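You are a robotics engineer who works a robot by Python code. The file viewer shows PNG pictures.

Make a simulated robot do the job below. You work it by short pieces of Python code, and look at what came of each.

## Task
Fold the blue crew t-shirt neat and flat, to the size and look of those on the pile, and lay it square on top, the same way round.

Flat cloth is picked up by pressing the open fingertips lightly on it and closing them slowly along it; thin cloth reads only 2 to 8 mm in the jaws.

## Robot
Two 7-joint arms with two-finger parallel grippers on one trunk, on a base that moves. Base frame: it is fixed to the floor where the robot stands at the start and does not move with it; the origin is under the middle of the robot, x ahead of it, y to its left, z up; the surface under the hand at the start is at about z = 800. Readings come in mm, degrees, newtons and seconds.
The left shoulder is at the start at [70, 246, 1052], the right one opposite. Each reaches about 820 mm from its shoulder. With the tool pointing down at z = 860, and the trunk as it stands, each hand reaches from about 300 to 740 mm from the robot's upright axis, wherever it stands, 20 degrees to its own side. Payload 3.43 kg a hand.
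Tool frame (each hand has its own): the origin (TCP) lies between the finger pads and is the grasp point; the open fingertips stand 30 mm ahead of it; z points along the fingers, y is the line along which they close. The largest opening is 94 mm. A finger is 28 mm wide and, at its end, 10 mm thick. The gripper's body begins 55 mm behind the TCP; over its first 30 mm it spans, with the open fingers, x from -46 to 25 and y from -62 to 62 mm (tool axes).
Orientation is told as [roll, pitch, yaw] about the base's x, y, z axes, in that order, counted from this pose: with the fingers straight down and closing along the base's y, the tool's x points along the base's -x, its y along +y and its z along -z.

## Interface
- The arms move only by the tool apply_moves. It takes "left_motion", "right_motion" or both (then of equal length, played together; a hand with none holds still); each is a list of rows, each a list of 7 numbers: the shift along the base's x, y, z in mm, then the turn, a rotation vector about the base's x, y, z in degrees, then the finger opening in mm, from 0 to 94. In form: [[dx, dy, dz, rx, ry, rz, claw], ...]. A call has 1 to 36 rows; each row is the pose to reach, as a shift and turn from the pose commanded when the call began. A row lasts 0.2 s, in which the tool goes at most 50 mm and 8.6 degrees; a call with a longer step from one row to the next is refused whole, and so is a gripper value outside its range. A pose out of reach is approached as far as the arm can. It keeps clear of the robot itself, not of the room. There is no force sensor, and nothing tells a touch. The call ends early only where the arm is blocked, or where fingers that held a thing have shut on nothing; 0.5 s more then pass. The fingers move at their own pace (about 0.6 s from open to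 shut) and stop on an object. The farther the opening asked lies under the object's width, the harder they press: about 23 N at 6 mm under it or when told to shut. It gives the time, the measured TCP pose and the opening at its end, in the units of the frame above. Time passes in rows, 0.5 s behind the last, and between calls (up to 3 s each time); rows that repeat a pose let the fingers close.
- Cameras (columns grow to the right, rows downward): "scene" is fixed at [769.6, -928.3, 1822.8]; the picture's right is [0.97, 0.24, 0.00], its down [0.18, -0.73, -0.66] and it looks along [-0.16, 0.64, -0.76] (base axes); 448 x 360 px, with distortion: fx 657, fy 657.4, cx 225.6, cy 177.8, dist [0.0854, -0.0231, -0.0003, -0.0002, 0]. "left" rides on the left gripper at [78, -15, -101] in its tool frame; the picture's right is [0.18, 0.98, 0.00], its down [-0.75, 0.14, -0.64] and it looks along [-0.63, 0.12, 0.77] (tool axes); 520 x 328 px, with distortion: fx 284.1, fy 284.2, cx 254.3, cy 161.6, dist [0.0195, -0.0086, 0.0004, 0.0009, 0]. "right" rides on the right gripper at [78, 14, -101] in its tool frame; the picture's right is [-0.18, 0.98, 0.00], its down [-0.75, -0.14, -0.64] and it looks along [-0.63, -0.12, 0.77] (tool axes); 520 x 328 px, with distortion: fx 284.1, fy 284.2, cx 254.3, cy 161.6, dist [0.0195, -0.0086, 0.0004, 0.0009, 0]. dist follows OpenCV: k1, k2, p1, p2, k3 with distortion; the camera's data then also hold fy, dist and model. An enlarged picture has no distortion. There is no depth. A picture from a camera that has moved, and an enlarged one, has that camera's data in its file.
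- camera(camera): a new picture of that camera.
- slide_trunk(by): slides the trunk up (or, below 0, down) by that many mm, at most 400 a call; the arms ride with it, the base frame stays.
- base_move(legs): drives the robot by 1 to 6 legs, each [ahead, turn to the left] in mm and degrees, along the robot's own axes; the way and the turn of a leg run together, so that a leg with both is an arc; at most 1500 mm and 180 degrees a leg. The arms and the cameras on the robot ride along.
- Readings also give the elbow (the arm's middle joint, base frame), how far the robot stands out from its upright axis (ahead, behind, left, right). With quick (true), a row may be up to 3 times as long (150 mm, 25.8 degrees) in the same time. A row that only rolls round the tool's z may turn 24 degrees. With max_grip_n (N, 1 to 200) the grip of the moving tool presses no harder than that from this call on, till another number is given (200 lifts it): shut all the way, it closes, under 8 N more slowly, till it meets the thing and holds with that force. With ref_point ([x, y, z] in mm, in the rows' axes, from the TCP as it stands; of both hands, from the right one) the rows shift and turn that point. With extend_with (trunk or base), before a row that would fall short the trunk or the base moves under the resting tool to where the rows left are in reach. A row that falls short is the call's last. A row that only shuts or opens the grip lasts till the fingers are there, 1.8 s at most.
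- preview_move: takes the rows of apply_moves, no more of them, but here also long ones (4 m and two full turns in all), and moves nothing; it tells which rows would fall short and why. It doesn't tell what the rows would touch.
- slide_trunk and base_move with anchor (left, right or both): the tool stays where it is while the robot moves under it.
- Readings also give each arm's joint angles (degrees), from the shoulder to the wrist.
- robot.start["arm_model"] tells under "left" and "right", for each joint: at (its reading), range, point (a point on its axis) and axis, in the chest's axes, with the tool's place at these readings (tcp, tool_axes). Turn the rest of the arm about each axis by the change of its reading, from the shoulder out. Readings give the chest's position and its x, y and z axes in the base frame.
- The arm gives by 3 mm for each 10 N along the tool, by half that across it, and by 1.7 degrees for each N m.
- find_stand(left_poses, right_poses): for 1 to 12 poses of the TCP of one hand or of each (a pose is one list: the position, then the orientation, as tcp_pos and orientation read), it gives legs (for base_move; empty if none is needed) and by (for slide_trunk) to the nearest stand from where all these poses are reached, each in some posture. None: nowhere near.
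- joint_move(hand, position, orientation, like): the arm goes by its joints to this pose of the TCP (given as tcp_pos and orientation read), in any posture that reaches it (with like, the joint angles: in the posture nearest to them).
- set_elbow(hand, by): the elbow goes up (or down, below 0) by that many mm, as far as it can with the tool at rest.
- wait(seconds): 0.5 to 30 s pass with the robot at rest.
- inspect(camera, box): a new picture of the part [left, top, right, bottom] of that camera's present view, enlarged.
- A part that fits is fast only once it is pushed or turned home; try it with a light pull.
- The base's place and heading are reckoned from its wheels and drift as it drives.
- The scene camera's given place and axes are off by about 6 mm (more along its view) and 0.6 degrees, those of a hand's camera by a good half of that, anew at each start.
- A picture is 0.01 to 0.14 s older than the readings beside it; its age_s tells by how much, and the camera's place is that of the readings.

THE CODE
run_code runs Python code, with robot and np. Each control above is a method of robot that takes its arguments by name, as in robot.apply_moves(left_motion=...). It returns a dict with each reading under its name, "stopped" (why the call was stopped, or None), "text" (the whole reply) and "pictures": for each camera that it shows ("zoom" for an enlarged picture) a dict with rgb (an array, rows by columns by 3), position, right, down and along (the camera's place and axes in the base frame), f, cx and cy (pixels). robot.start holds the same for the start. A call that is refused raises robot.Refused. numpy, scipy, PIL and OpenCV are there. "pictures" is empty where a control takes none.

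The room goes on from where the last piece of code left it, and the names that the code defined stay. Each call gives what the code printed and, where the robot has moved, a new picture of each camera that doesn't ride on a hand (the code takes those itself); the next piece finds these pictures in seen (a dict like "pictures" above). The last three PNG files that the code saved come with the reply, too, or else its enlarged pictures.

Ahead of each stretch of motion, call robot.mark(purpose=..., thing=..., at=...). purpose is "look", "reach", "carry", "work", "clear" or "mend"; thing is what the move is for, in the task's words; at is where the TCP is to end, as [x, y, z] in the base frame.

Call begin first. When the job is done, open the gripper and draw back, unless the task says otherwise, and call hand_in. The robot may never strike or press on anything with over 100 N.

Request:
begin()

```text
The code runs in /workdir/runs/start0.
time: 0.0
left_tcp_pos: [575.6, 108.8, 1136.9]
left_orientation: [0.0, -0.1, 0.1]
left_opening: 94.0
left_joint angles: [144.2, -4.9, 20.4, 49.7, 31.0, -116.6, 57.8]
left_elbow: [261.0, 211.0, 1269.0]
right_tcp_pos: [408.5, -357.7, 1055.4]
right_orientation: [0.0, 0.0, 0.0]
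right_opening: 94.0
right_joint angles: [169.6, -19.7, -32.5, 110.7, 48.3, -86.0, -13.5]
right_elbow: [145.0, -164.0, 1321.0]
trunk travel left (down, up): [-632.0, 208.0]
robot x, y, heading: [0.2, -0.1, -0.1]
stands out: [640.0, 270.0, 310.0, 420.0]
chest position: [0.1, -0.1, 1051.8]
chest axes: [[1.0, 0.0, -0.0001], [0.0, 1.0, 0.0], [0.0001, 0.0, 1.0]]
at 0 s; pictures: scene
```

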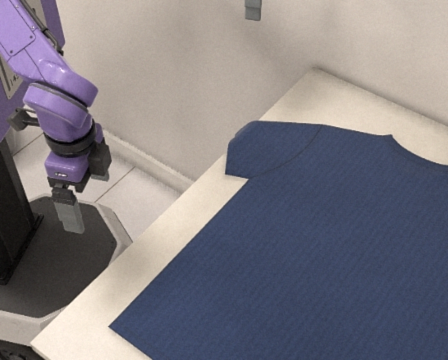

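```python
from PIL import Image
import cv2, json
print({k:v for k,v in robot.start.items() if k not in('pictures',)})
P={}
for c in ['scene','left','right']:
    r=robot.camera(camera=c)
    p=r['pictures'][c]
    P[c]=p
    print(c,{k:v for k,v in p.items() if k!='rgb'})
    Image.fromarray(p['rgb']).resize((p['rgb'].shape[1]*2,p['rgb'].shape[0]*2),Image.LANCZOS).save(f'{c}.png')
```

```text
{'stopped': None, 'text': 'time: 0.0\nleft_tcp_pos: [575.6, 108.8, 1136.9]\nleft_orientation: [0.0, -0.1, 0.1]\nleft_opening: 94.0\nleft_joint angles: [144.2, -4.9, 20.4, 49.7, 31.0, -116.6, 57.8]\nleft_elbow: [261.0, 211.0, 1269.0]\nright_tcp_pos: [408.5, -357.7, 1055.4]\nright_orientation: [0.0, 0.0, 0.0]\nright_opening: 94.0\nright_joint angles: [169.6, -19.7, -32.5, 110.7, 48.3, -86.0, -13.5]\nright_elbow: [145.0, -164.0, 1321.0]\ntrunk travel left (down, up): [-632.0, 208.0]\nrobot x, y, heading: [0.2, -0.1, -0.1]\nstands out: [640.0, 270.0, 310.0, 420.0]\nchest position: [0.1, -0.1, 1051.8]\nchest axes: [[1.0, 0.0, -0.0001], [0.0, 1.0, 0.0], [0.0001, 0.0, 1.0]]', 'time': 0.0, 'left_tcp_pos': [575.6, 108.8, 1136.9], 'left_orientation': [0.0, -0.1, 0.1], 'left_opening': 94.0, 'left_joint angles': [144.2, -4.9, 20.4, 49.7, 31.0, -116.6, 57.8], 'left_elbow': [261.0, 211.0, 1269.0], 'right_tcp_pos': [408.5, -357.7, 1055.4], 'right_orientation': [0.0, 0.0, 0.0], 'right_opening': 94.0, 'right_joint angles': [169.6, -19.7, -32.5, 110.7, 48.3, -86.0, -13.5], 'right_elbow': [145.0, -164.0, 1321.0], 'trunk travel left (down, up)': [-632.0, 208.0], 'robot x, y, heading': [0.2, -0.1, -0.1], 'stands out': [640.0, 270.0, 310.0, 420.0], 'chest position': [0.1, -0.1, 1051.8], 'chest axes': [[1.0, 0.0, -0.0001], [0.0, 1.0, 0.0], [0.0001, 0.0, 1.0]], 'arm_model': {'left': {'at': [144.23, -4.92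, 20.37, 49.71, 30.97, -116.57, 57.8], 'range': [[-66.0, 170.0], [-23.0, 147.0], [-147.0, 147.0], [2.0, 144.0], [-164.0, 164.0], [-164.0, 164.0], [-172.0, 172.0]], 'point': [[69.9, 177.1, 0.1], [69.9, 246.3, 0.1], [120.4, 238.9, 70.3], [260.5, 211.2, 217.2], [360.4, 181.7, 255.7], [575.0, 108.9, 275.3], [575.0, 108.9, 220.3]], 'axis': [[0.0, -1.0, 0.0], [-0.8114, 0.0, 0.5844], [-0.5823, 0.0858, -0.8084], [0.3294, 0.934, -0.1382], [-0.9435, 0.32, -0.0864], [-0.7328, -0.4627, 0.499], [-0.0014, -0.0003, 1.0]], 'slides': [False, False, False, False, False, False, False], 'tcp': [575.2, 108.9, 85.3], 'tool_axes': [[-1.0, -0.0014, -0.0014], [-0.0014, 1.0, 0.0003], [0.0014, 0.0003, -1.0]]}, 'right': {'at': [169.61, -19.71, -32.49, 110.68, 48.28, -85.96, -13.46], 'range': [[-66.0, 170.0], [-23.0, 147.0], [-147.0, 147.0], [2.0, 144.0], [-164.0, 164.0], [-164.0, 164.0], [-172.0, 172.0]], 'point': [[69.9, -177.0, 0.1], [69.9, -246.2, 0.1], [84.6, -216.9, 80.5], [144.5, -163.6, 269.0], [238.2, -222.9, 262.6], [408.1, -357.6, 193.8], [408.1, -357.6, 138.8]], 'axis': [[0.0, -1.0, 0.0], [0.9836, 0.0, -0.1802], [0.1696, 0.3373, 0.926], [0.4771, 0.7941, -0.3766], [0.7469, -0.5922, -0.3024], [-0.2007, -0.8423, -0.5002], [0.0008, -0.0001, -1.0]], 'slides': [False, False, False, False, False, False, False], 'tcp': [408.2, -357.6, 3.8], 'tool_axes': [[-1.0, -0.0006, -0.0008], [-0.0006, 1.0, -0.0001], [0.0008, -0.0001, -1.0]]}}}
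scene {'position': array([ 769.6, -928.3, 1822.8]), 'right': array([0.9713, 0.238 , 0.    ]), 'down': array([ 0.1798, -0.7338, -0.6552]), 'along': array([-0.1559,  0.6364, -0.7555]), 'f': 657.0, 'cx': 225.6, 'cy': 177.8, 'fy': 657.4, 'dist': array([ 0.0854, -0.0231, -0.0003, -0.0002,  0.    ]), 'model': 'radial', 'age_s': 0.074}
left {'position': array([ 498.1,   94.3, 1237.9]), 'right': array([-0.1857,  0.9827,  0.0014]), 'down': array([0.7524, 0.1412, 0.6434]), 'along': array([ 0.6321,  0.1206, -0.7655]), 'f': 284.1, 'cx': 254.3, 'cy': 161.6, 'fy': 284.2, 'dist': array([ 0.0195, -0.0086,  0.0004,  0.0009,  0.    ]), 'model': 'radial', 'age_s': 0.024}
right {'position': array([ 331.2, -343.3, 1155.6]), 'right': array([0.1831, 0.9831, 0.0015]), 'down': array([ 0.7531, -0.1412,  0.6427]), 'along': array([ 0.632 , -0.1166, -0.7662]), 'f': 284.1, 'cx': 254.3, 'cy': 161.6, 'fy': 284.2, 'dist': array([ 0.0195, -0.0086,  0.0004,  0.0009,  0.    ]), 'model': 'radial', 'age_s': 0.055}
at 0 s; pictures: scene.png, left.png, right.png
```

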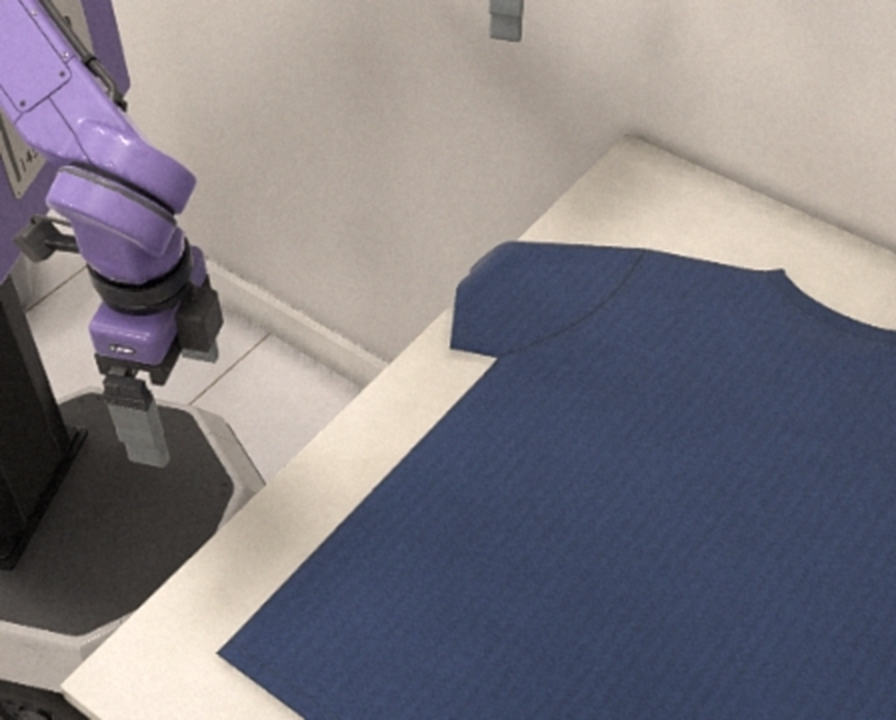

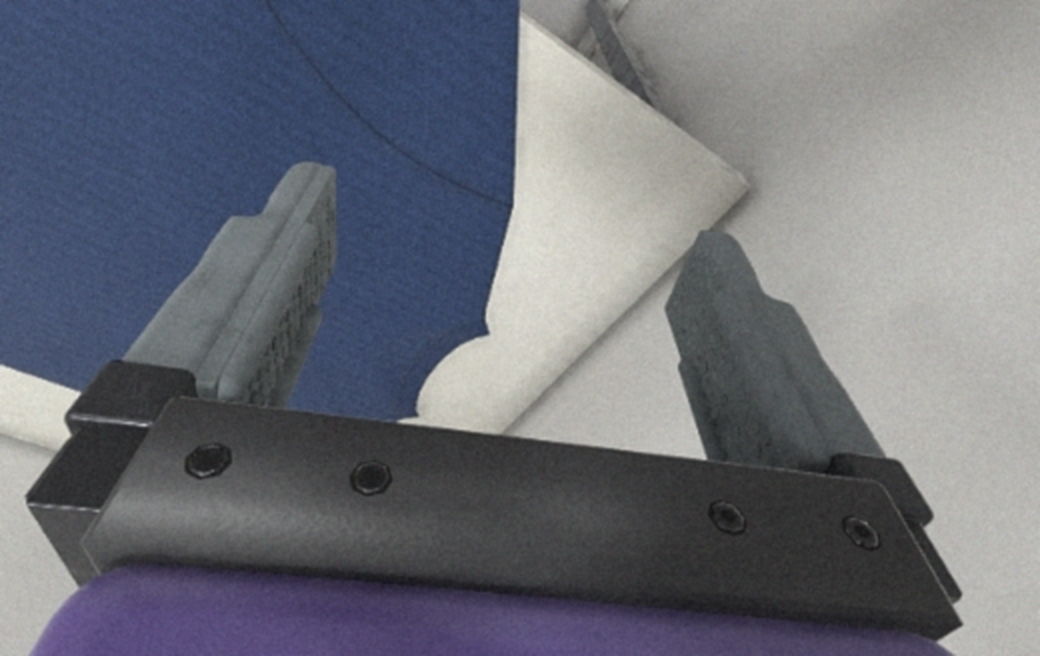

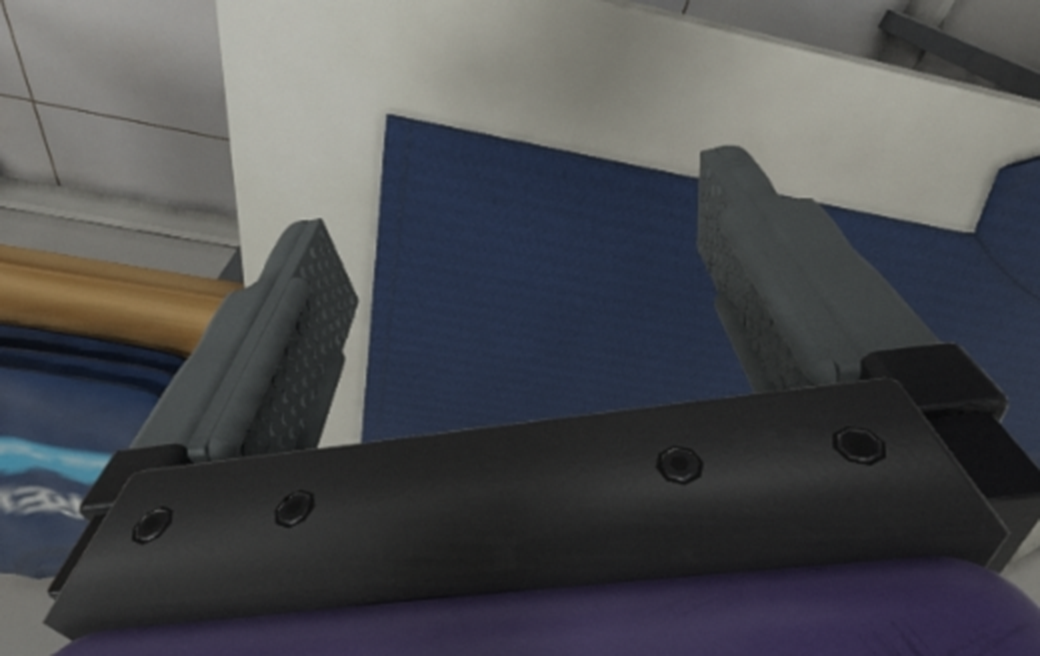

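```python
def cam_R(p): return np.array([p['right'],p['down'],p['along']],float)
def proj(p,X):
    X=np.asarray(X,float); sh=X.shape[:-1]
    Xc=(X.reshape(-1,3)-np.array(p['position']))@cam_R(p).T
    x=Xc[:,0]/Xc[:,2]; y=Xc[:,1]/Xc[:,2]
    d=p.get('dist',None)
    if d is not None:
        k1,k2,p1,p2,k3=d; r2=x*x+y*y
        rad=1+k1*r2+k2*r2*r2+k3*r2**3
        xd=x*rad+2*p1*x*y+p2*(r2+2*x*x); yd=y*rad+p1*(r2+2*y*y)+2*p2*x*y
        bad=(r2>2.2)
    else: xd,yd=x,y; bad=np.zeros(len(x),bool)
    u=p['f']*xd+p['cx']; v=p.get('fy',p['f'])*yd+p['cy']
    bad|=Xc[:,2]<=0
    u[bad]=-1e4; v[bad]=-1e4
    return np.stack([u,v],-1).reshape(sh+(2,))
def ray(p,uv):
    uv=np.asarray(uv,float).reshape(-1,1,2)
    K=np.array([[p['f'],0,p['cx']],[0,p.get('fy',p['f']),p['cy']],[0,0,1]])
    d=p.get('dist',None)
    n=cv2.undistortPoints(uv,K,np.array(d if d is not None else [0]*5,float)).reshape(-1,2)
    D=np.c_[n,np.ones(len(n))]@cam_R(p)
    return D/np.linalg.norm(D,axis=1)[:,None]
def bp(p,uv,z=800):
    D=ray(p,uv); o=np.array(p['position'],float)
    return o+D*((z-o[2])/D[:,2])[:,None]
def ortho(p,xr,yr,z=800,s=1.0,grid=100,name=None):
    # picture: up = +x, left = +y
    xs=np.arange(xr[1],xr[0],-1/s); ys=np.arange(yr[1],yr[0],-1/s)
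    Y,X=np.meshgrid(ys,xs)
    uv=proj(p,np.stack([X,Y,np.full_like(X,z)],-1)).astype(np.float32)
    im=cv2.remap(p['rgb'],uv[...,0],uv[...,1],cv2.INTER_CUBIC)
    im=np.ascontiguousarray(im)
    if grid:
        ov=im.copy()
        for x in range(int(np.ceil(xr[0]/grid))*grid,int(xr[1])+1,grid):
            r=int(round((xr[1]-x)*s)); cv2.line(ov,(0,r),(im.shape[1],r),(255,255,0),1)
        for y in range(int(np.ceil(yr[0]/grid))*grid,int(yr[1])+1,grid):
            c=int(round((yr[1]-y)*s)); cv2.line(ov,(c,0),(c,im.shape[0]),(255,255,0),1)
        im=cv2.addWeighted(im,0.75,ov,0.25,0)
        for x in range(int(np.ceil(xr[0]/grid))*grid,int(xr[1])+1,grid):
            r=int(round((xr[1]-x)*s)); cv2.putText(im,str(x),(2,r-2),cv2.FONT_HERSHEY_SIMPLEX,0.4,(255,0,0),1)
        for y in range(int(np.ceil(yr[0]/grid))*grid,int(yr[1])+1,grid):
            c=int(round((yr[1]-y)*s)); cv2.putText(im,str(y),(c+2,12),cv2.FONT_HERSHEY_SIMPLEX,0.4,(255,0,0),1)
    if name: Image.fromarray(im).save(name)
    return im
for c in P: ortho(P[c],(200,1400),(-1100,500),s=0.7,name=f'o_{c}.png')
```

```text
at 0 s; pictures: o_scene.png, o_left.png, o_right.png
```

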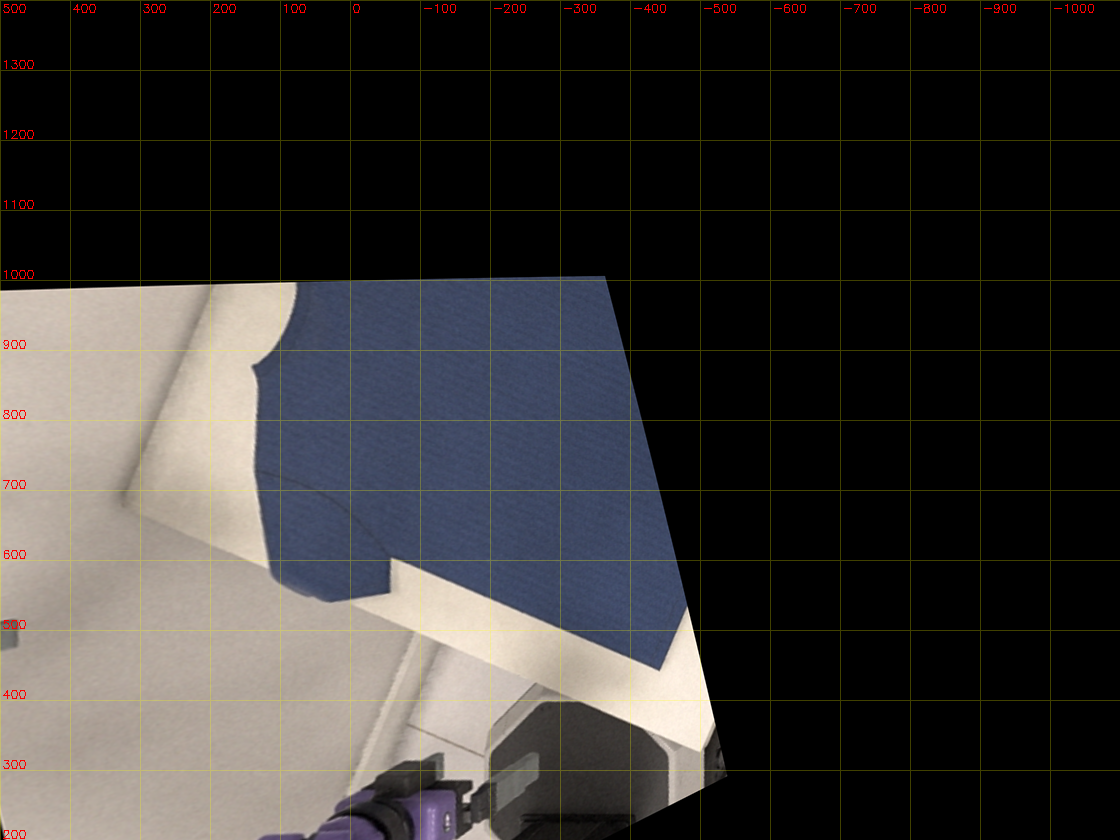

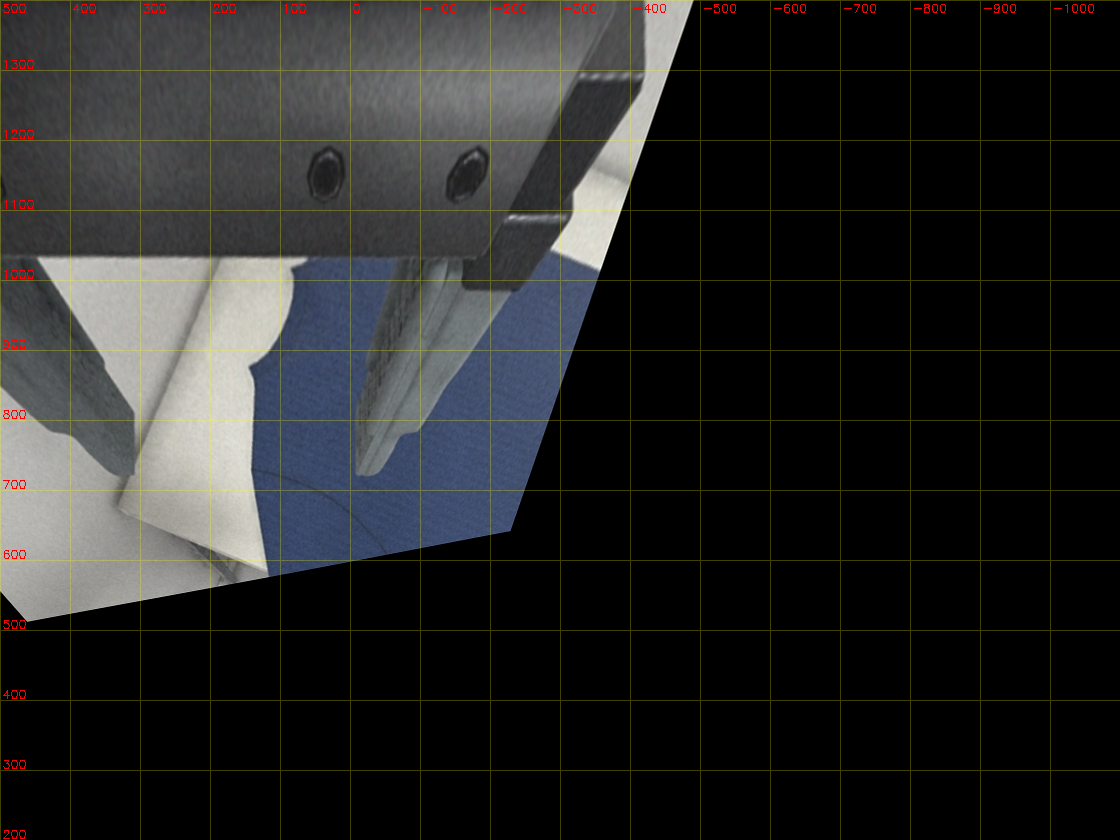

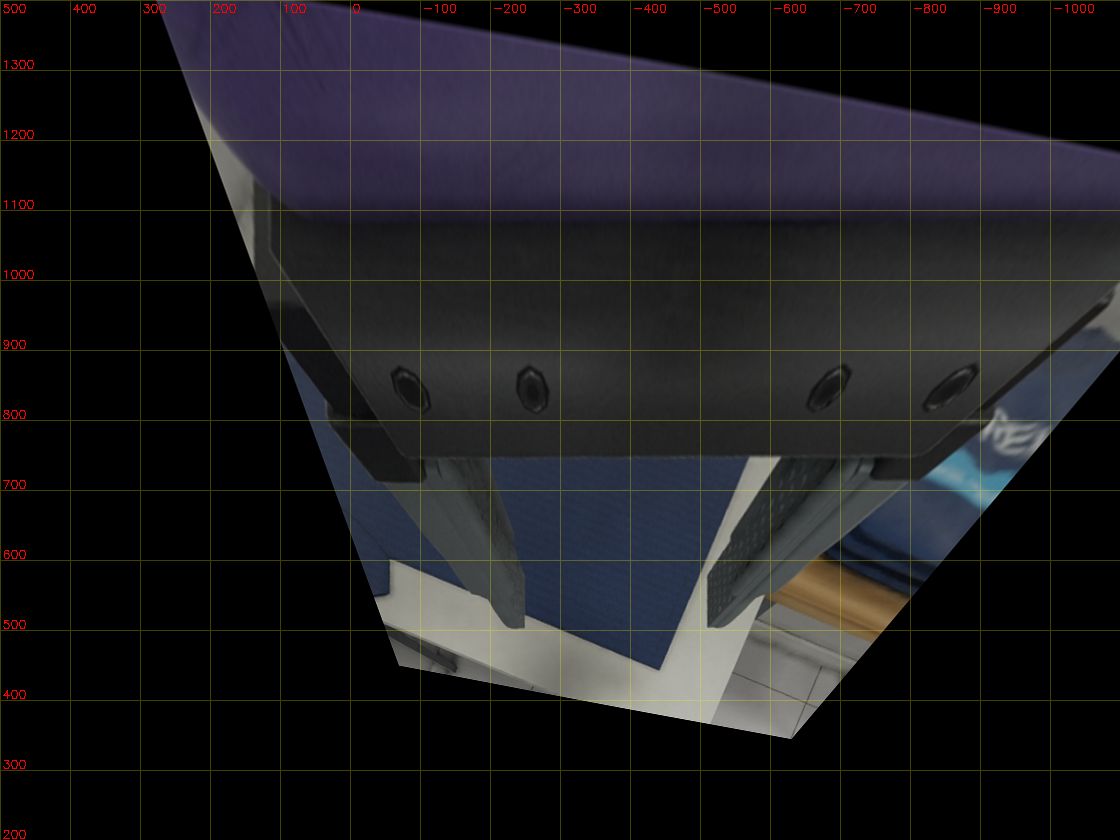

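```python
def insp(c,box,name=None):
    r=robot.inspect(camera=c,box=box); p=r['pictures']['zoom']
    if name: Image.fromarray(p['rgb']).save(name)
    return p
z1=insp('scene',[330,100,448,200],'z1.png'); print(z1['rgb'].shape,{k:v for k,v in z1.items() if k!='rgb'})
z2=insp('scene',[200,90,350,210],'z2.png')
z3=insp('right',[0,100,160,300],'z3.png')
```

```text
(358, 448, 3) {'position': array([ 769.6, -928.3, 1822.8]), 'right': array([0.9713, 0.238 , 0.    ]), 'down': array([ 0.1798, -0.7338, -0.6552]), 'along': array([-0.1559,  0.6364, -0.7555]), 'f': 2363.4, 'cx': -359.5, 'cy': 278.6, 'age_s': 0.074}
at 0 s; pictures: z1.png, z2.png, z3.png
```

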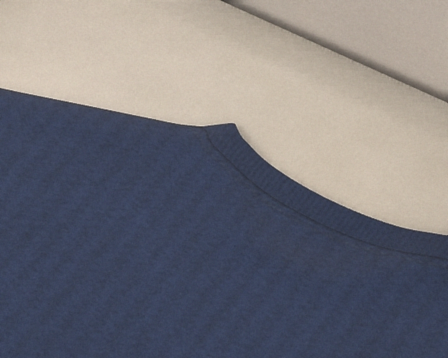

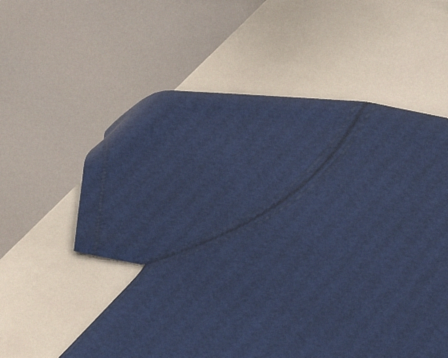

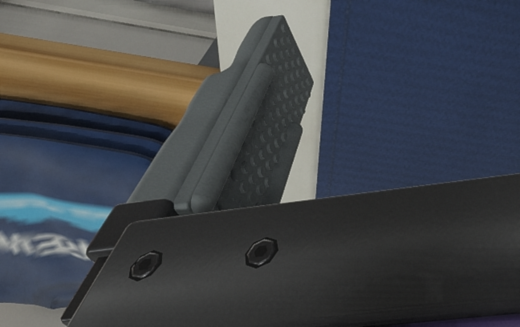

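```python
from scipy.spatial.transform import Rotation as Ro, Slerp
R0=np.diag([-1.,1,-1])
def Rof(o): return Ro.from_euler('xyz',o,degrees=True)
S={}
last=robot.start
def sync(r,hands=('left','right')):
    for h in hands:
        S[h]=dict(p=np.array(r[h+'_tcp_pos'],float),R=Rof(r[h+'_orientation']),g=S.get(h,{}).get('g',r[h+'_opening']))
sync(robot.start)
def show(r):
    print('t',r['time'],'stopped',r['stopped'])
    for h in('left','right'):
        print(' ',h,r[h+'_tcp_pos'],r[h+'_orientation'],'open',r[h+'_opening'],'J',r[h+'_joint angles'],'elb',r[h+'_elbow'])
    print('  base',r['robot x, y, heading'],'chest',r['chest position'],'out',r['stands out'])
def seg(h,p,o,g=None,n=None,v=42,w=7.5,start=None):
    s=start or S[h]
    R1=Rof(o) if not isinstance(o,Ro) else o
    p=np.array(p,float); g=s['g'] if g is None else g
    d=np.linalg.norm(p-s['p']); ang=np.degrees((R1*s['R'].inv()).magnitude())
    if n is None: n=max(1,int(np.ceil(max(d/v,ang/w))))
    sl=Slerp([0,1],Ro.concatenate([s['R'],R1]))
    return [dict(p=s['p']+(p-s['p'])*t,R=sl(t),g=s['g']+(g-s['g'])*t) for t in np.arange(1,n+1)/n]
def rows(h,poses,start=None):
    s=start or S[h]
    return [[*map(float,q['p']-s['p']),*map(float,(q['R']*s['R'].inv()).as_rotvec(degrees=True)),float(np.clip(q['g'],0,94))] for q in poses]
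def go(L=None,R=None,verbose=True,**kw):
    global last
    n=max(len(L or []),len(R or []))
    if L: L=L+[L[-1]]*(n-len(L))
    if R: R=R+[R[-1]]*(n-len(R))
    for i in range(0,n,36):
        a={}
        if L: a['left_motion']=rows('left',L[i:i+36])
        if R: a['right_motion']=rows('right',R[i:i+36])
        r=robot.apply_moves(**a,**kw); last=r
        if L: S['left']=dict(L[min(n,i+36)-1])
        if R: S['right']=dict(R[min(n,i+36)-1])
        if r['stopped']:
            print(r['text']); sync(r,[h for h,m in(('left',L),('right',R)) if m]); break
    if verbose: show(r)
    return r
def prev(L=None,R=None):
    a={}
    n=max(len(L or []),len(R or []))
    if L: L=L+[L[-1]]*(n-len(L))
    if R: R=R+[R[-1]]*(n-len(R))
    if L: a['left_motion']=rows('left',L)
    if R: a['right_motion']=rows('right',R)
    r=robot.preview_move(**a); print(r['text']); return r
def cam(c,name=None,k=2):
    p=robot.camera(camera=c)['pictures'][c]
    if name: Image.fromarray(p['rgb']).resize((p['rgb'].shape[1]*k,p['rgb'].shape[0]*k),Image.LANCZOS).save(name)
    return p
def camr(c,name,k=2):
    p=cam(c)
    Image.fromarray(p['rgb'][::-1,::-1]).resize((p['rgb'].shape[1]*k,p['rgb'].shape[0]*k),Image.LANCZOS).save(name)
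    return p
Rm=seg('right',[520,-600,1180],[0,-8,-35])
prev(R=Rm)
```

```text
right hand would fall short: row 8 (row 8: the arm is stretched; short by 5.0 mm and 1.0 degrees; the last pose is in reach with the trunk moved by 150.0 mm; with extend_with the robot looks for a place from which the rows are in reach)
at 0 s; pictures: scene
```

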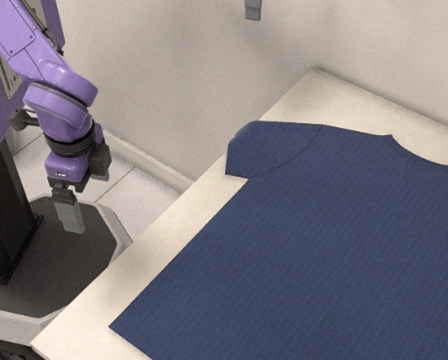

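```python
Rm=seg('right',[500,-570,1170],[0,-8,-35])
r=prev(R=Rm)
if 'short' not in r['text']:
    robot.mark(purpose='look',thing='pile of folded t-shirts',at=[500,-570,1170])
    go(R=Rm)
    pr1=camr('right','r1.png')
    ortho(pr1,(200,1400),(-1400,0),s=0.8,name='o_r1.png')
```

```text
every row is in reach
t 2.0 stopped None
  left [575.7, 108.9, 1136.8] [0.0, -0.1, 0.1] open 94.0 J [144.2, -4.9, 20.4, 49.7, 31.0, -116.6, 57.8] elb [261.0, 211.0, 1269.0]
  right [500.1, -569.9, 1170.0] [0.1, -7.9, -34.9] open 94.0 J [146.8, 14.0, -46.6, 46.7, 53.6, -112.8, 28.4] elb [238.0, -337.0, 1271.0]
  base [0.2, -0.1, -0.1] chest [0.1, 0.1, 1051.8] out [640.0, 270.0, 310.0, 630.0]
at 2 s; pictures: scene, r1.png, o_r1.png
```

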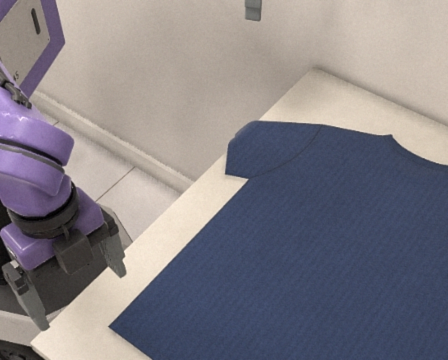

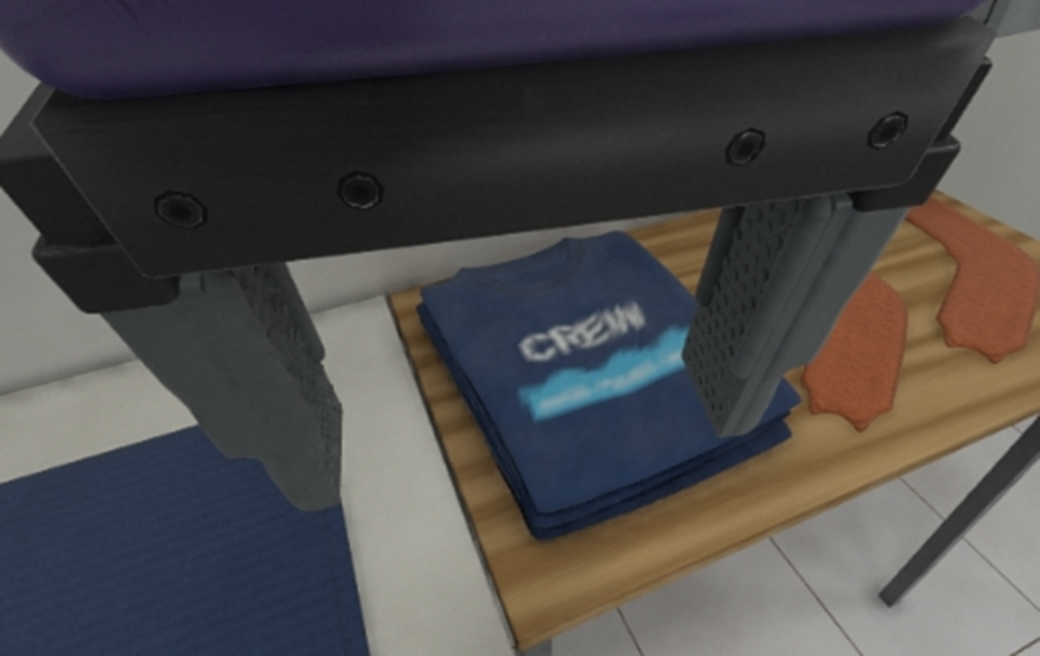

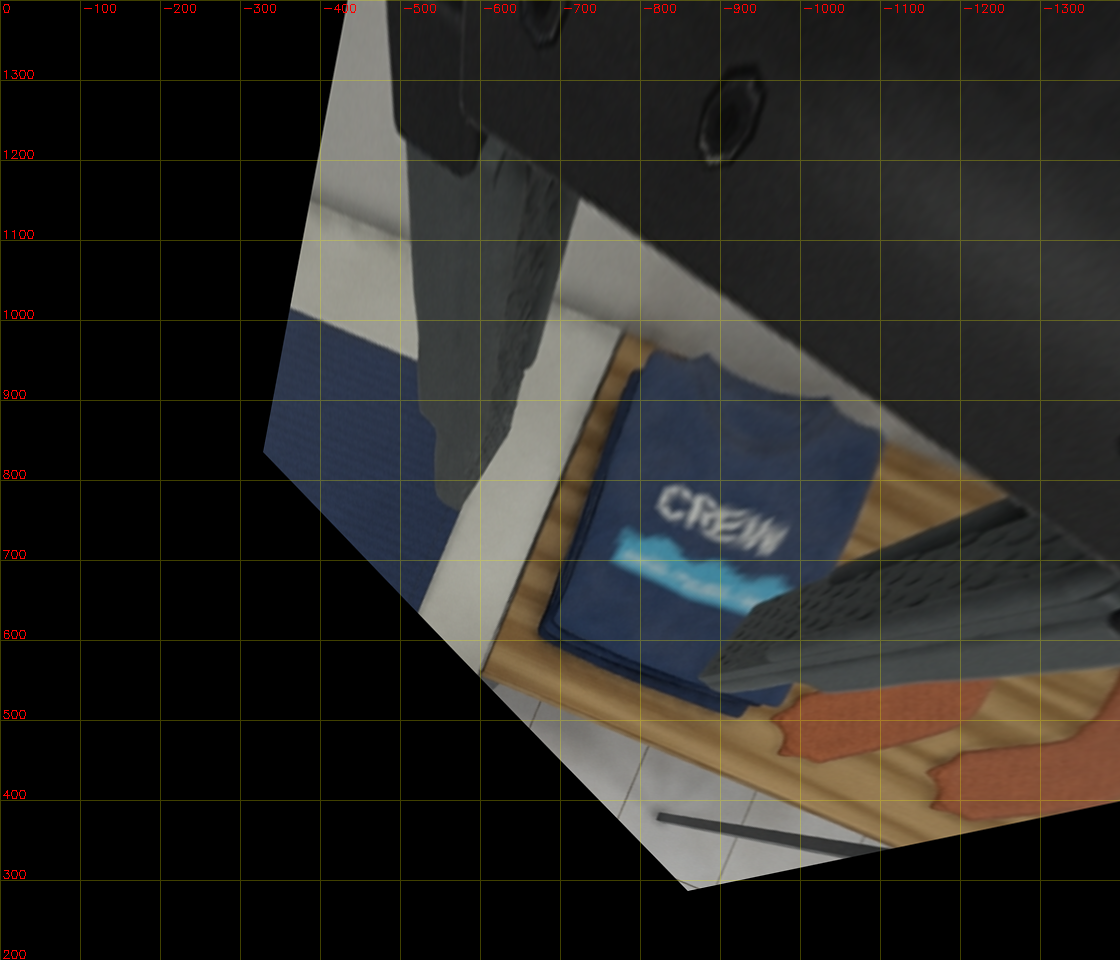

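```python
def inspr(c,box,name=None,k=2):
    p=insp(c,box)
    if name: Image.fromarray(p['rgb'][::-1,::-1]).resize((p['rgb'].shape[1]*k,p['rgb'].shape[0]*k),Image.LANCZOS).save(name)
    return p
za=inspr('right',[100,45,330,225],'z1.png')
zb=inspr('right',[220,45,330,130],'z2.png')
zc=inspr('right',[190,150,330,225],'z3.png')
```

```text
at 2 s; pictures: z1.png, z2.png, z3.png
```

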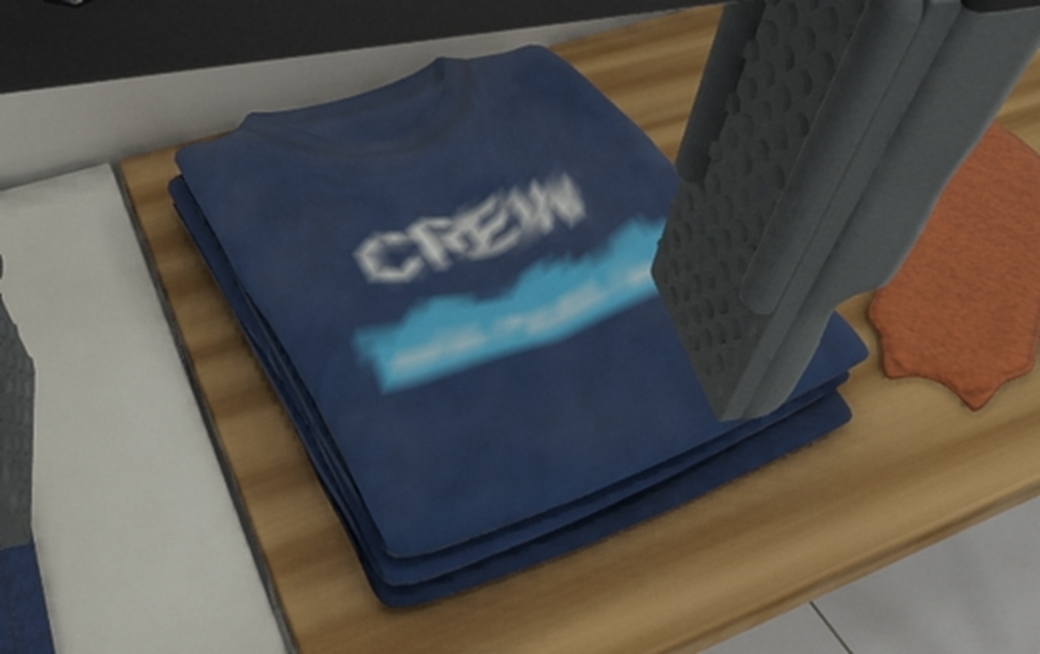

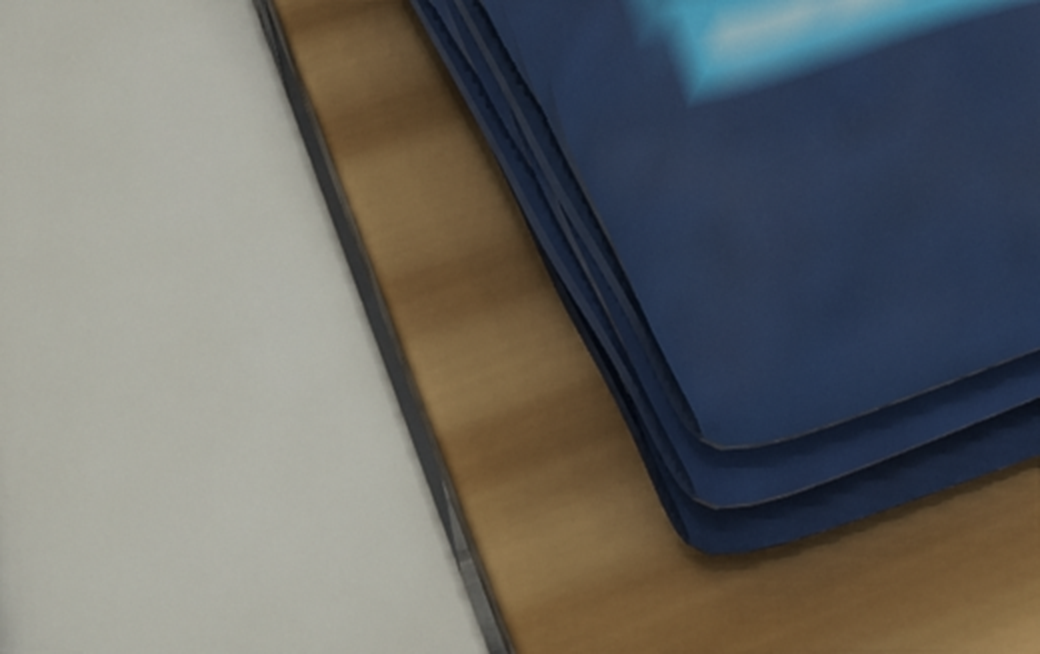

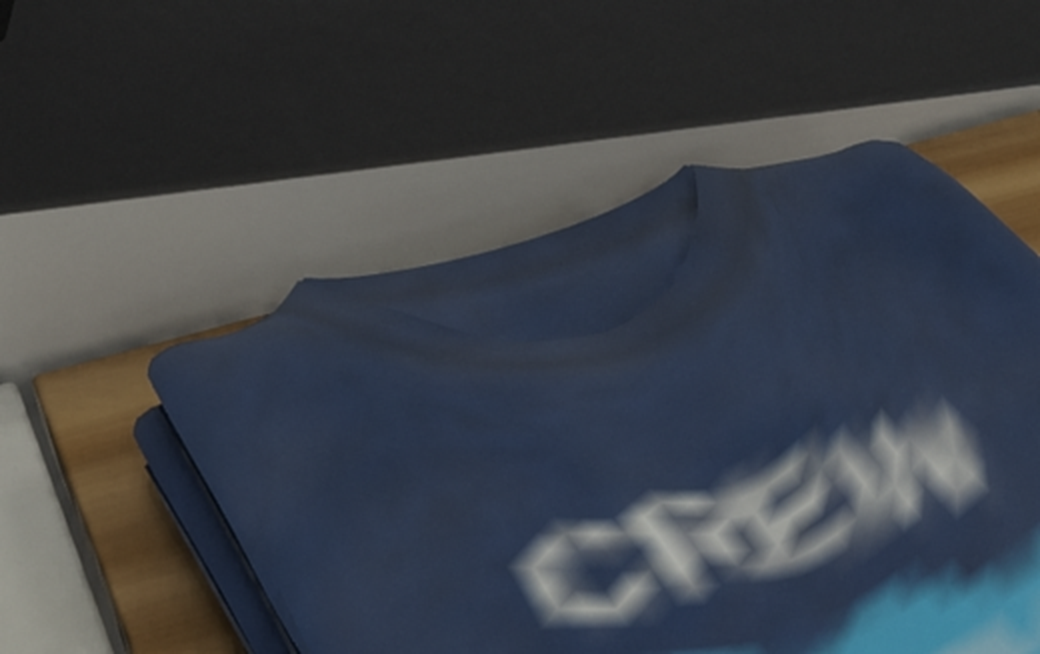

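```python
# table direction from the scene camera
sc=P['scene']
pts=bp(sc,np.array([[31,344],[313,67.5],[109,326],[249,179],[225.5,173.5],[322,124.5],[391,134.5]]),800)
print(pts.round(1))
d=pts[1]-pts[0]; print(np.degrees(np.arctan2(-d[0],d[1])))
d=pts[3]-pts[2]; print(np.degrees(np.arctan2(-d[0],d[1])))
TH=-23.0
def AB(th=None):
    t=np.radians(TH if th is None else th); return np.array([np.cos(t),np.sin(t),0]),np.array([-np.sin(t),np.cos(t),0])
def W(a,b,z): 
    A,B=AB(); return np.multiply.outer(a,A)+np.multiply.outer(b,B)+np.multiply.outer(z,[0,0,1.])
def T(X):
    A,B=AB(); X=np.asarray(X,float); return np.stack([X@A,X@B,X[...,2]],-1)
def orthoT(p,ar,br,z=800,s=1.0,grid=50,name=None,gain=1.0):
    a_=np.arange(ar[1],ar[0],-1/s); b_=np.arange(br[1],br[0],-1/s)
    Bb,Aa=np.meshgrid(b_,a_)
    uv=proj(p,W(Aa,Bb,np.full_like(Aa,z))).astype(np.float32)
    im=np.ascontiguousarray(cv2.remap(p['rgb'],uv[...,0],uv[...,1],cv2.INTER_CUBIC))
    if gain!=1: im=np.clip(im.astype(float)*gain,0,255).astype(np.uint8)
    if grid: im=gridT(im,ar,br,s,grid)
    if name: Image.fromarray(im).save(name)
    return im
def gridT(im,ar,br,s,grid):
    ov=im.copy()
    aa=range(int(np.ceil(ar[0]/grid))*grid,int(ar[1])+1,grid); bb=range(int(np.ceil(br[0]/grid))*grid,int(br[1])+1,grid)
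    for x in aa:
        r=int(round((ar[1]-x)*s)); cv2.line(ov,(0,r),(im.shape[1],r),(255,255,0),1)
    for y in bb:
        c=int(round((br[1]-y)*s)); cv2.line(ov,(c,0),(c,im.shape[0]),(255,255,0),1)
    im=cv2.addWeighted(im,0.8,ov,0.2,0)
    for x in aa:
        r=int(round((ar[1]-x)*s)); cv2.putText(im,str(x),(2,r-2),cv2.FONT_HERSHEY_SIMPLEX,0.4,(255,0,0),1)
    for y in bb:
        c=int(round((br[1]-y)*s)); cv2.putText(im,str(y),(c+2,12),cv2.FONT_HERSHEY_SIMPLEX,0.4,(255,0,0),1)
    return im
print(T(pts).round(1))
# plane sweep of the print
for z in range(800,880,5):
    i1=orthoT(z3,(880,1130),(-600,-470),z=z,grid=0).astype(float); i2=orthoT(za,(880,1130),(-600,-470),z=z,grid=0).astype(float)
    m=(i1.sum(2)>0)&(i2.sum(2)>0)&(i1[...,2]>i1[...,0]*1.0)&(i1[...,2]>65)
    print(z,m.sum(),np.corrcoef(i1[...,1][m],i2[...,1][m])[0,1].round(3))
i1=orthoT(z3,(700,1250),(-750,-280),z=835,s=1.2);i2=orthoT(za,(700,1250),(-750,-280),z=835,s=1.2)
Image.fromarray(np.hstack([i1,i2])).save('z1.png')
```

```text
[[ 329.8 -501.7  800. ]
 [ 679.   323.4  800. ]
 [ 444.4 -440.7  800. ]
 [ 606.1  -58.5  800. ]
 [ 555.5  -55.3  800. ]
 [ 728.5  135.4  800. ]
 [ 878.   139.6  800. ]]
-22.93709097695834
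-22.922947439329757
[[ 499.6 -332.9  800. ]
 [ 498.7  563.   800. ]
 [ 581.3 -232.   800. ]
 [ 580.7  183.   800. ]
 [ 533.   166.1  800. ]
 [ 617.7  409.3  800. ]
 [ 753.6  471.6  800. ]]
800 24673 -0.19
805 24467 -0.168
810 24266 -0.117
815 24035 -0.033
820 23767 0.078
825 23503 0.211
830 23174 0.356
835 22804 0.507
840 22406 0.664
845 21969 0.823
850 21563 0.949
855 21071 0.951
860 20487 0.808
865 19198 0.649
870 17580 0.53
875 16017 0.443
at 2 s; pictures: z1.png
```

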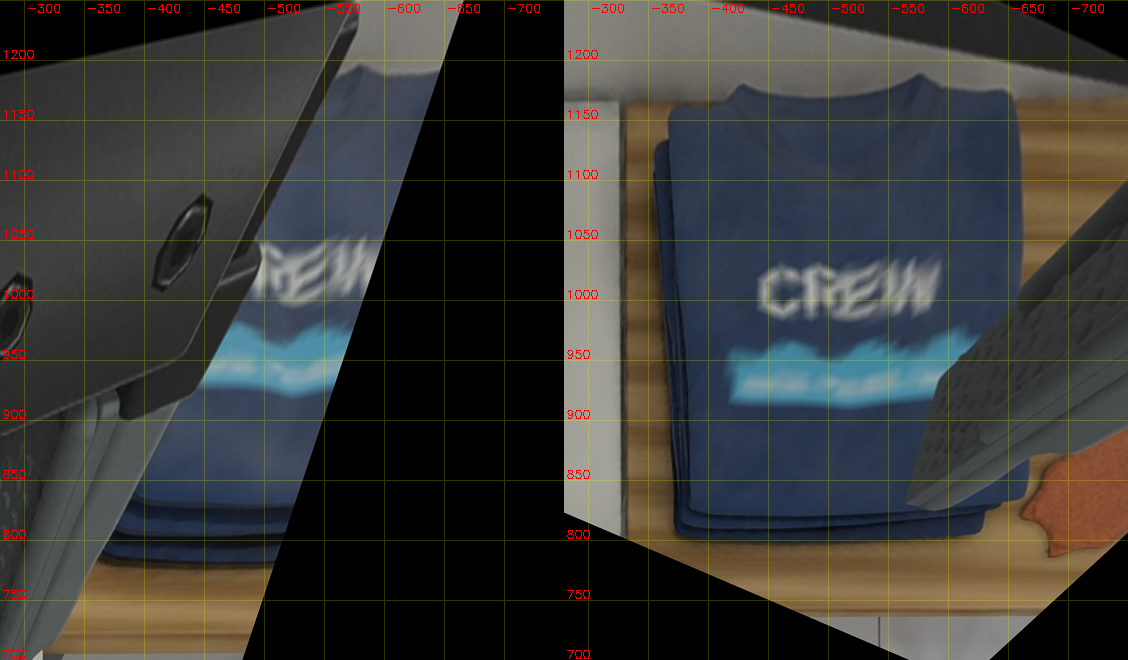

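```python
orthoT(za,(750,1200),(-720,-300),z=851,s=2,name='z1.png',gain=1.5)
ims=[orthoT(p,(450,1250),(-400,600),z=800,s=1.1,grid=0) for p in (P['scene'],P['left'],pr1)]
comb=ims[0].copy()
for im in ims[1:]:
    m=(comb.sum(2)==0); comb[m]=im[m]
Image.fromarray(gridT(comb,(450,1250),(-400,600),1.1,50)).save('z2.png')
zs=insp('scene',[0,0,220,360]); Image.fromarray(zs['rgb']).resize((896,720),Image.LANCZOS).save('z3.png')
```

```text
at 2 s; pictures: z1.png, z2.png, z3.png
```

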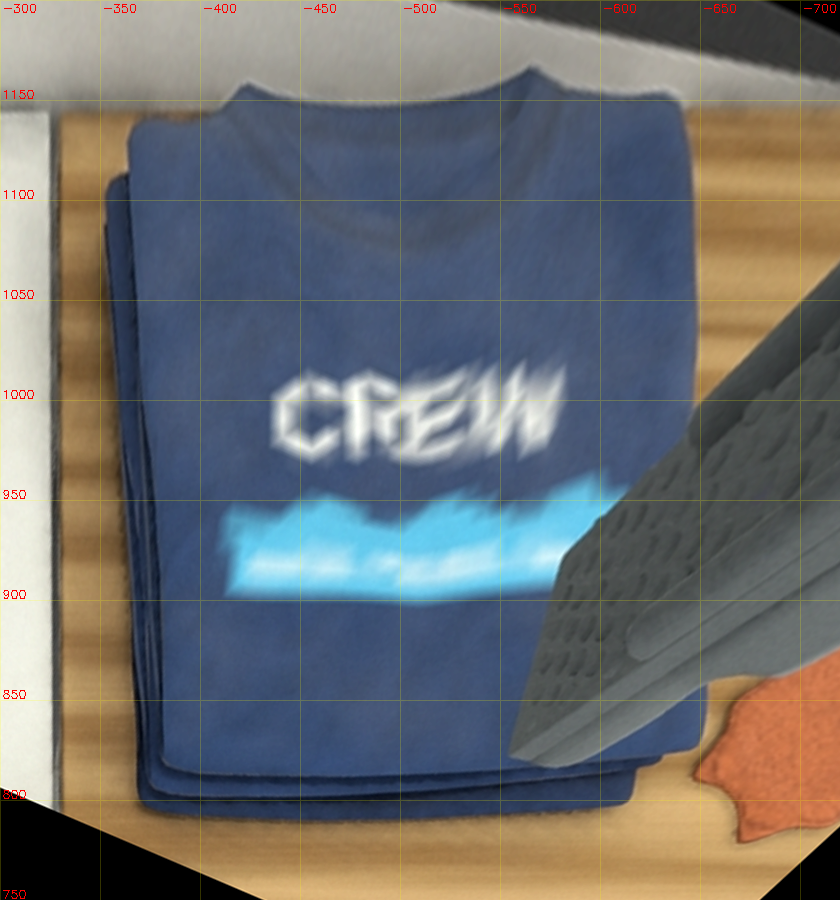

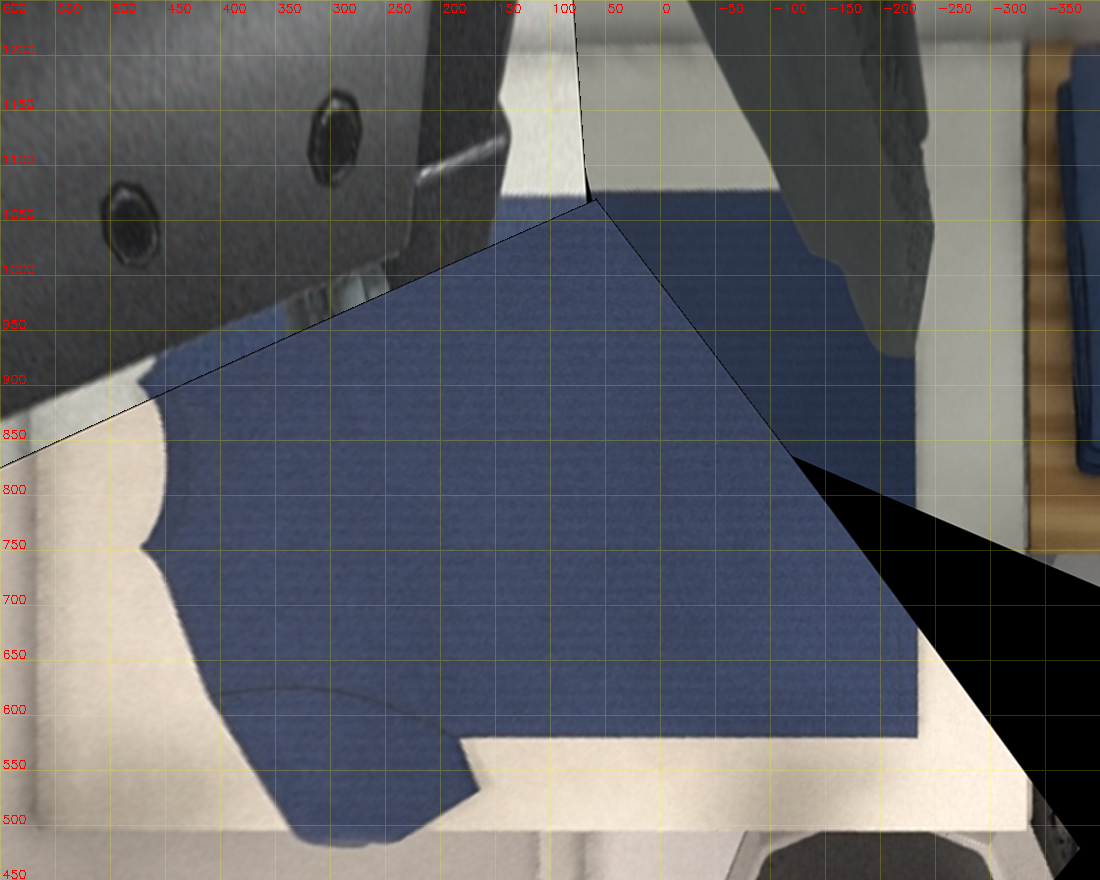

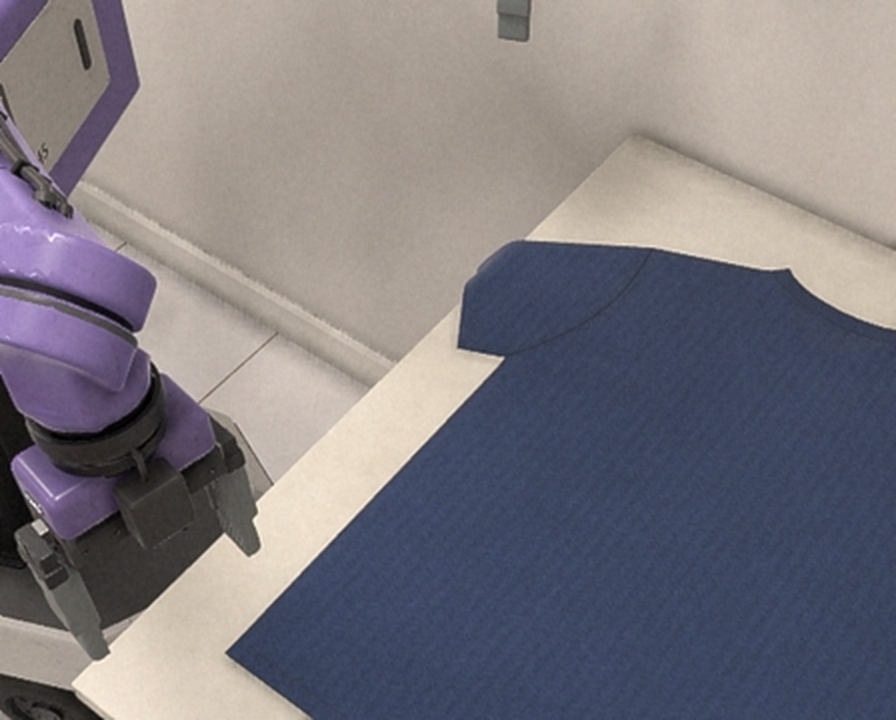

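```python
sc=P['scene']
for z in (200,250,300):
    print(z,bp(sc,np.array([[45,195],[108,207],[131,243],[3,280],[42,215],[0,333],[38,342]]),z).round(0).tolist())
for z in (800,850,900,950):
    print('chest',z,bp(sc,np.array([[65,42],[32,97]]),z).round(0).tolist())
print('left leg foot',T(bp(P['right'],np.array([[443,11]]),0)).round(0))
print('side table leg foot',T(bp(pr1,np.array([[519-444,327-300]]),0)).round(0))
print('side table front-left', T(bp(pr1,np.array([[519-258,327-326]]),800)).round(0))
AM=robot.start['arm_model']
def fk(h,q):
    m=AM[h]; R=np.eye(3); t=np.zeros(3); pts=[]
    for i in range(7):
        p=np.array(m['point'][i]); ax=np.array(m['axis'][i]); ax=ax/np.linalg.norm(ax)
        pts.append(R@p+t)
        Ri=Ro.from_rotvec(ax*np.radians(q[i]-m['at'][i])).as_matrix()
        t=t+R@(p-Ri@p); R=R@Ri
    return R@np.array(m['tcp'])+t, R@np.array(m['tool_axes']).T, np.array(pts)
p,Rr,pts=fk('right',last['right_joint angles']); print(p+[0,0,1051.8],Ro.from_matrix(Rr@R0.T).as_euler('xyz',degrees=True),pts+[0,0,1051.8])
```

```text
200 [[-105.0, 232.0, 200.0], [105.0, 233.0, 200.0], [220.0, 119.0, 200.0], [-90.0, -87.0, 200.0], [-81.0, 155.0, 200.0], [-22.0, -241.0, 200.0], [87.0, -242.0, 200.0]]
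250 [[-78.0, 196.0, 250.0], [125.0, 197.0, 250.0], [237.0, 87.0, 250.0], [-64.0, -113.0, 250.0], [-55.0, 122.0, 250.0], [2.0, -262.0, 250.0], [108.0, -263.0, 250.0]]
300 [[-51.0, 160.0, 300.0], [146.0, 161.0, 300.0], [254.0, 55.0, 300.0], [-37.0, -139.0, 300.0], [-29.0, 89.0, 300.0], [27.0, -283.0, 300.0], [129.0, -284.0, 300.0]]
chest 800 [[65.0, 272.0, 800.0], [71.0, 65.0, 800.0]]
chest 850 [[99.0, 213.0, 850.0], [105.0, 17.0, 850.0]]
chest 900 [[134.0, 154.0, 900.0], [139.0, -32.0, 900.0]]
chest 950 [[168.0, 96.0, 950.0], [173.0, -81.0, 950.0]]
left leg foot [[536. 542.   0.]]
side table leg foot [[  796. -1161.     0.]]
side table front-left [[ 747. -333.  800.]]
[ 499.85182659 -569.63990772 1170.44432242] [  0.20245385  -7.9564233  -34.90042625] [[  69.9        -177.         1051.9       ]
 [  69.9        -246.2        1051.9       ]
 [ 115.99827291 -267.18743286 1122.42103868]
 [ 237.78691139 -337.17867954 1271.51799682]
 [ 315.81532593 -400.71404364 1318.54951852]
 [ 477.94097987 -555.15866408 1358.62035019]
 [ 484.2519402  -559.35515714 1304.14502343]]
at 2 s; pictures: none, as the robot has not moved
```

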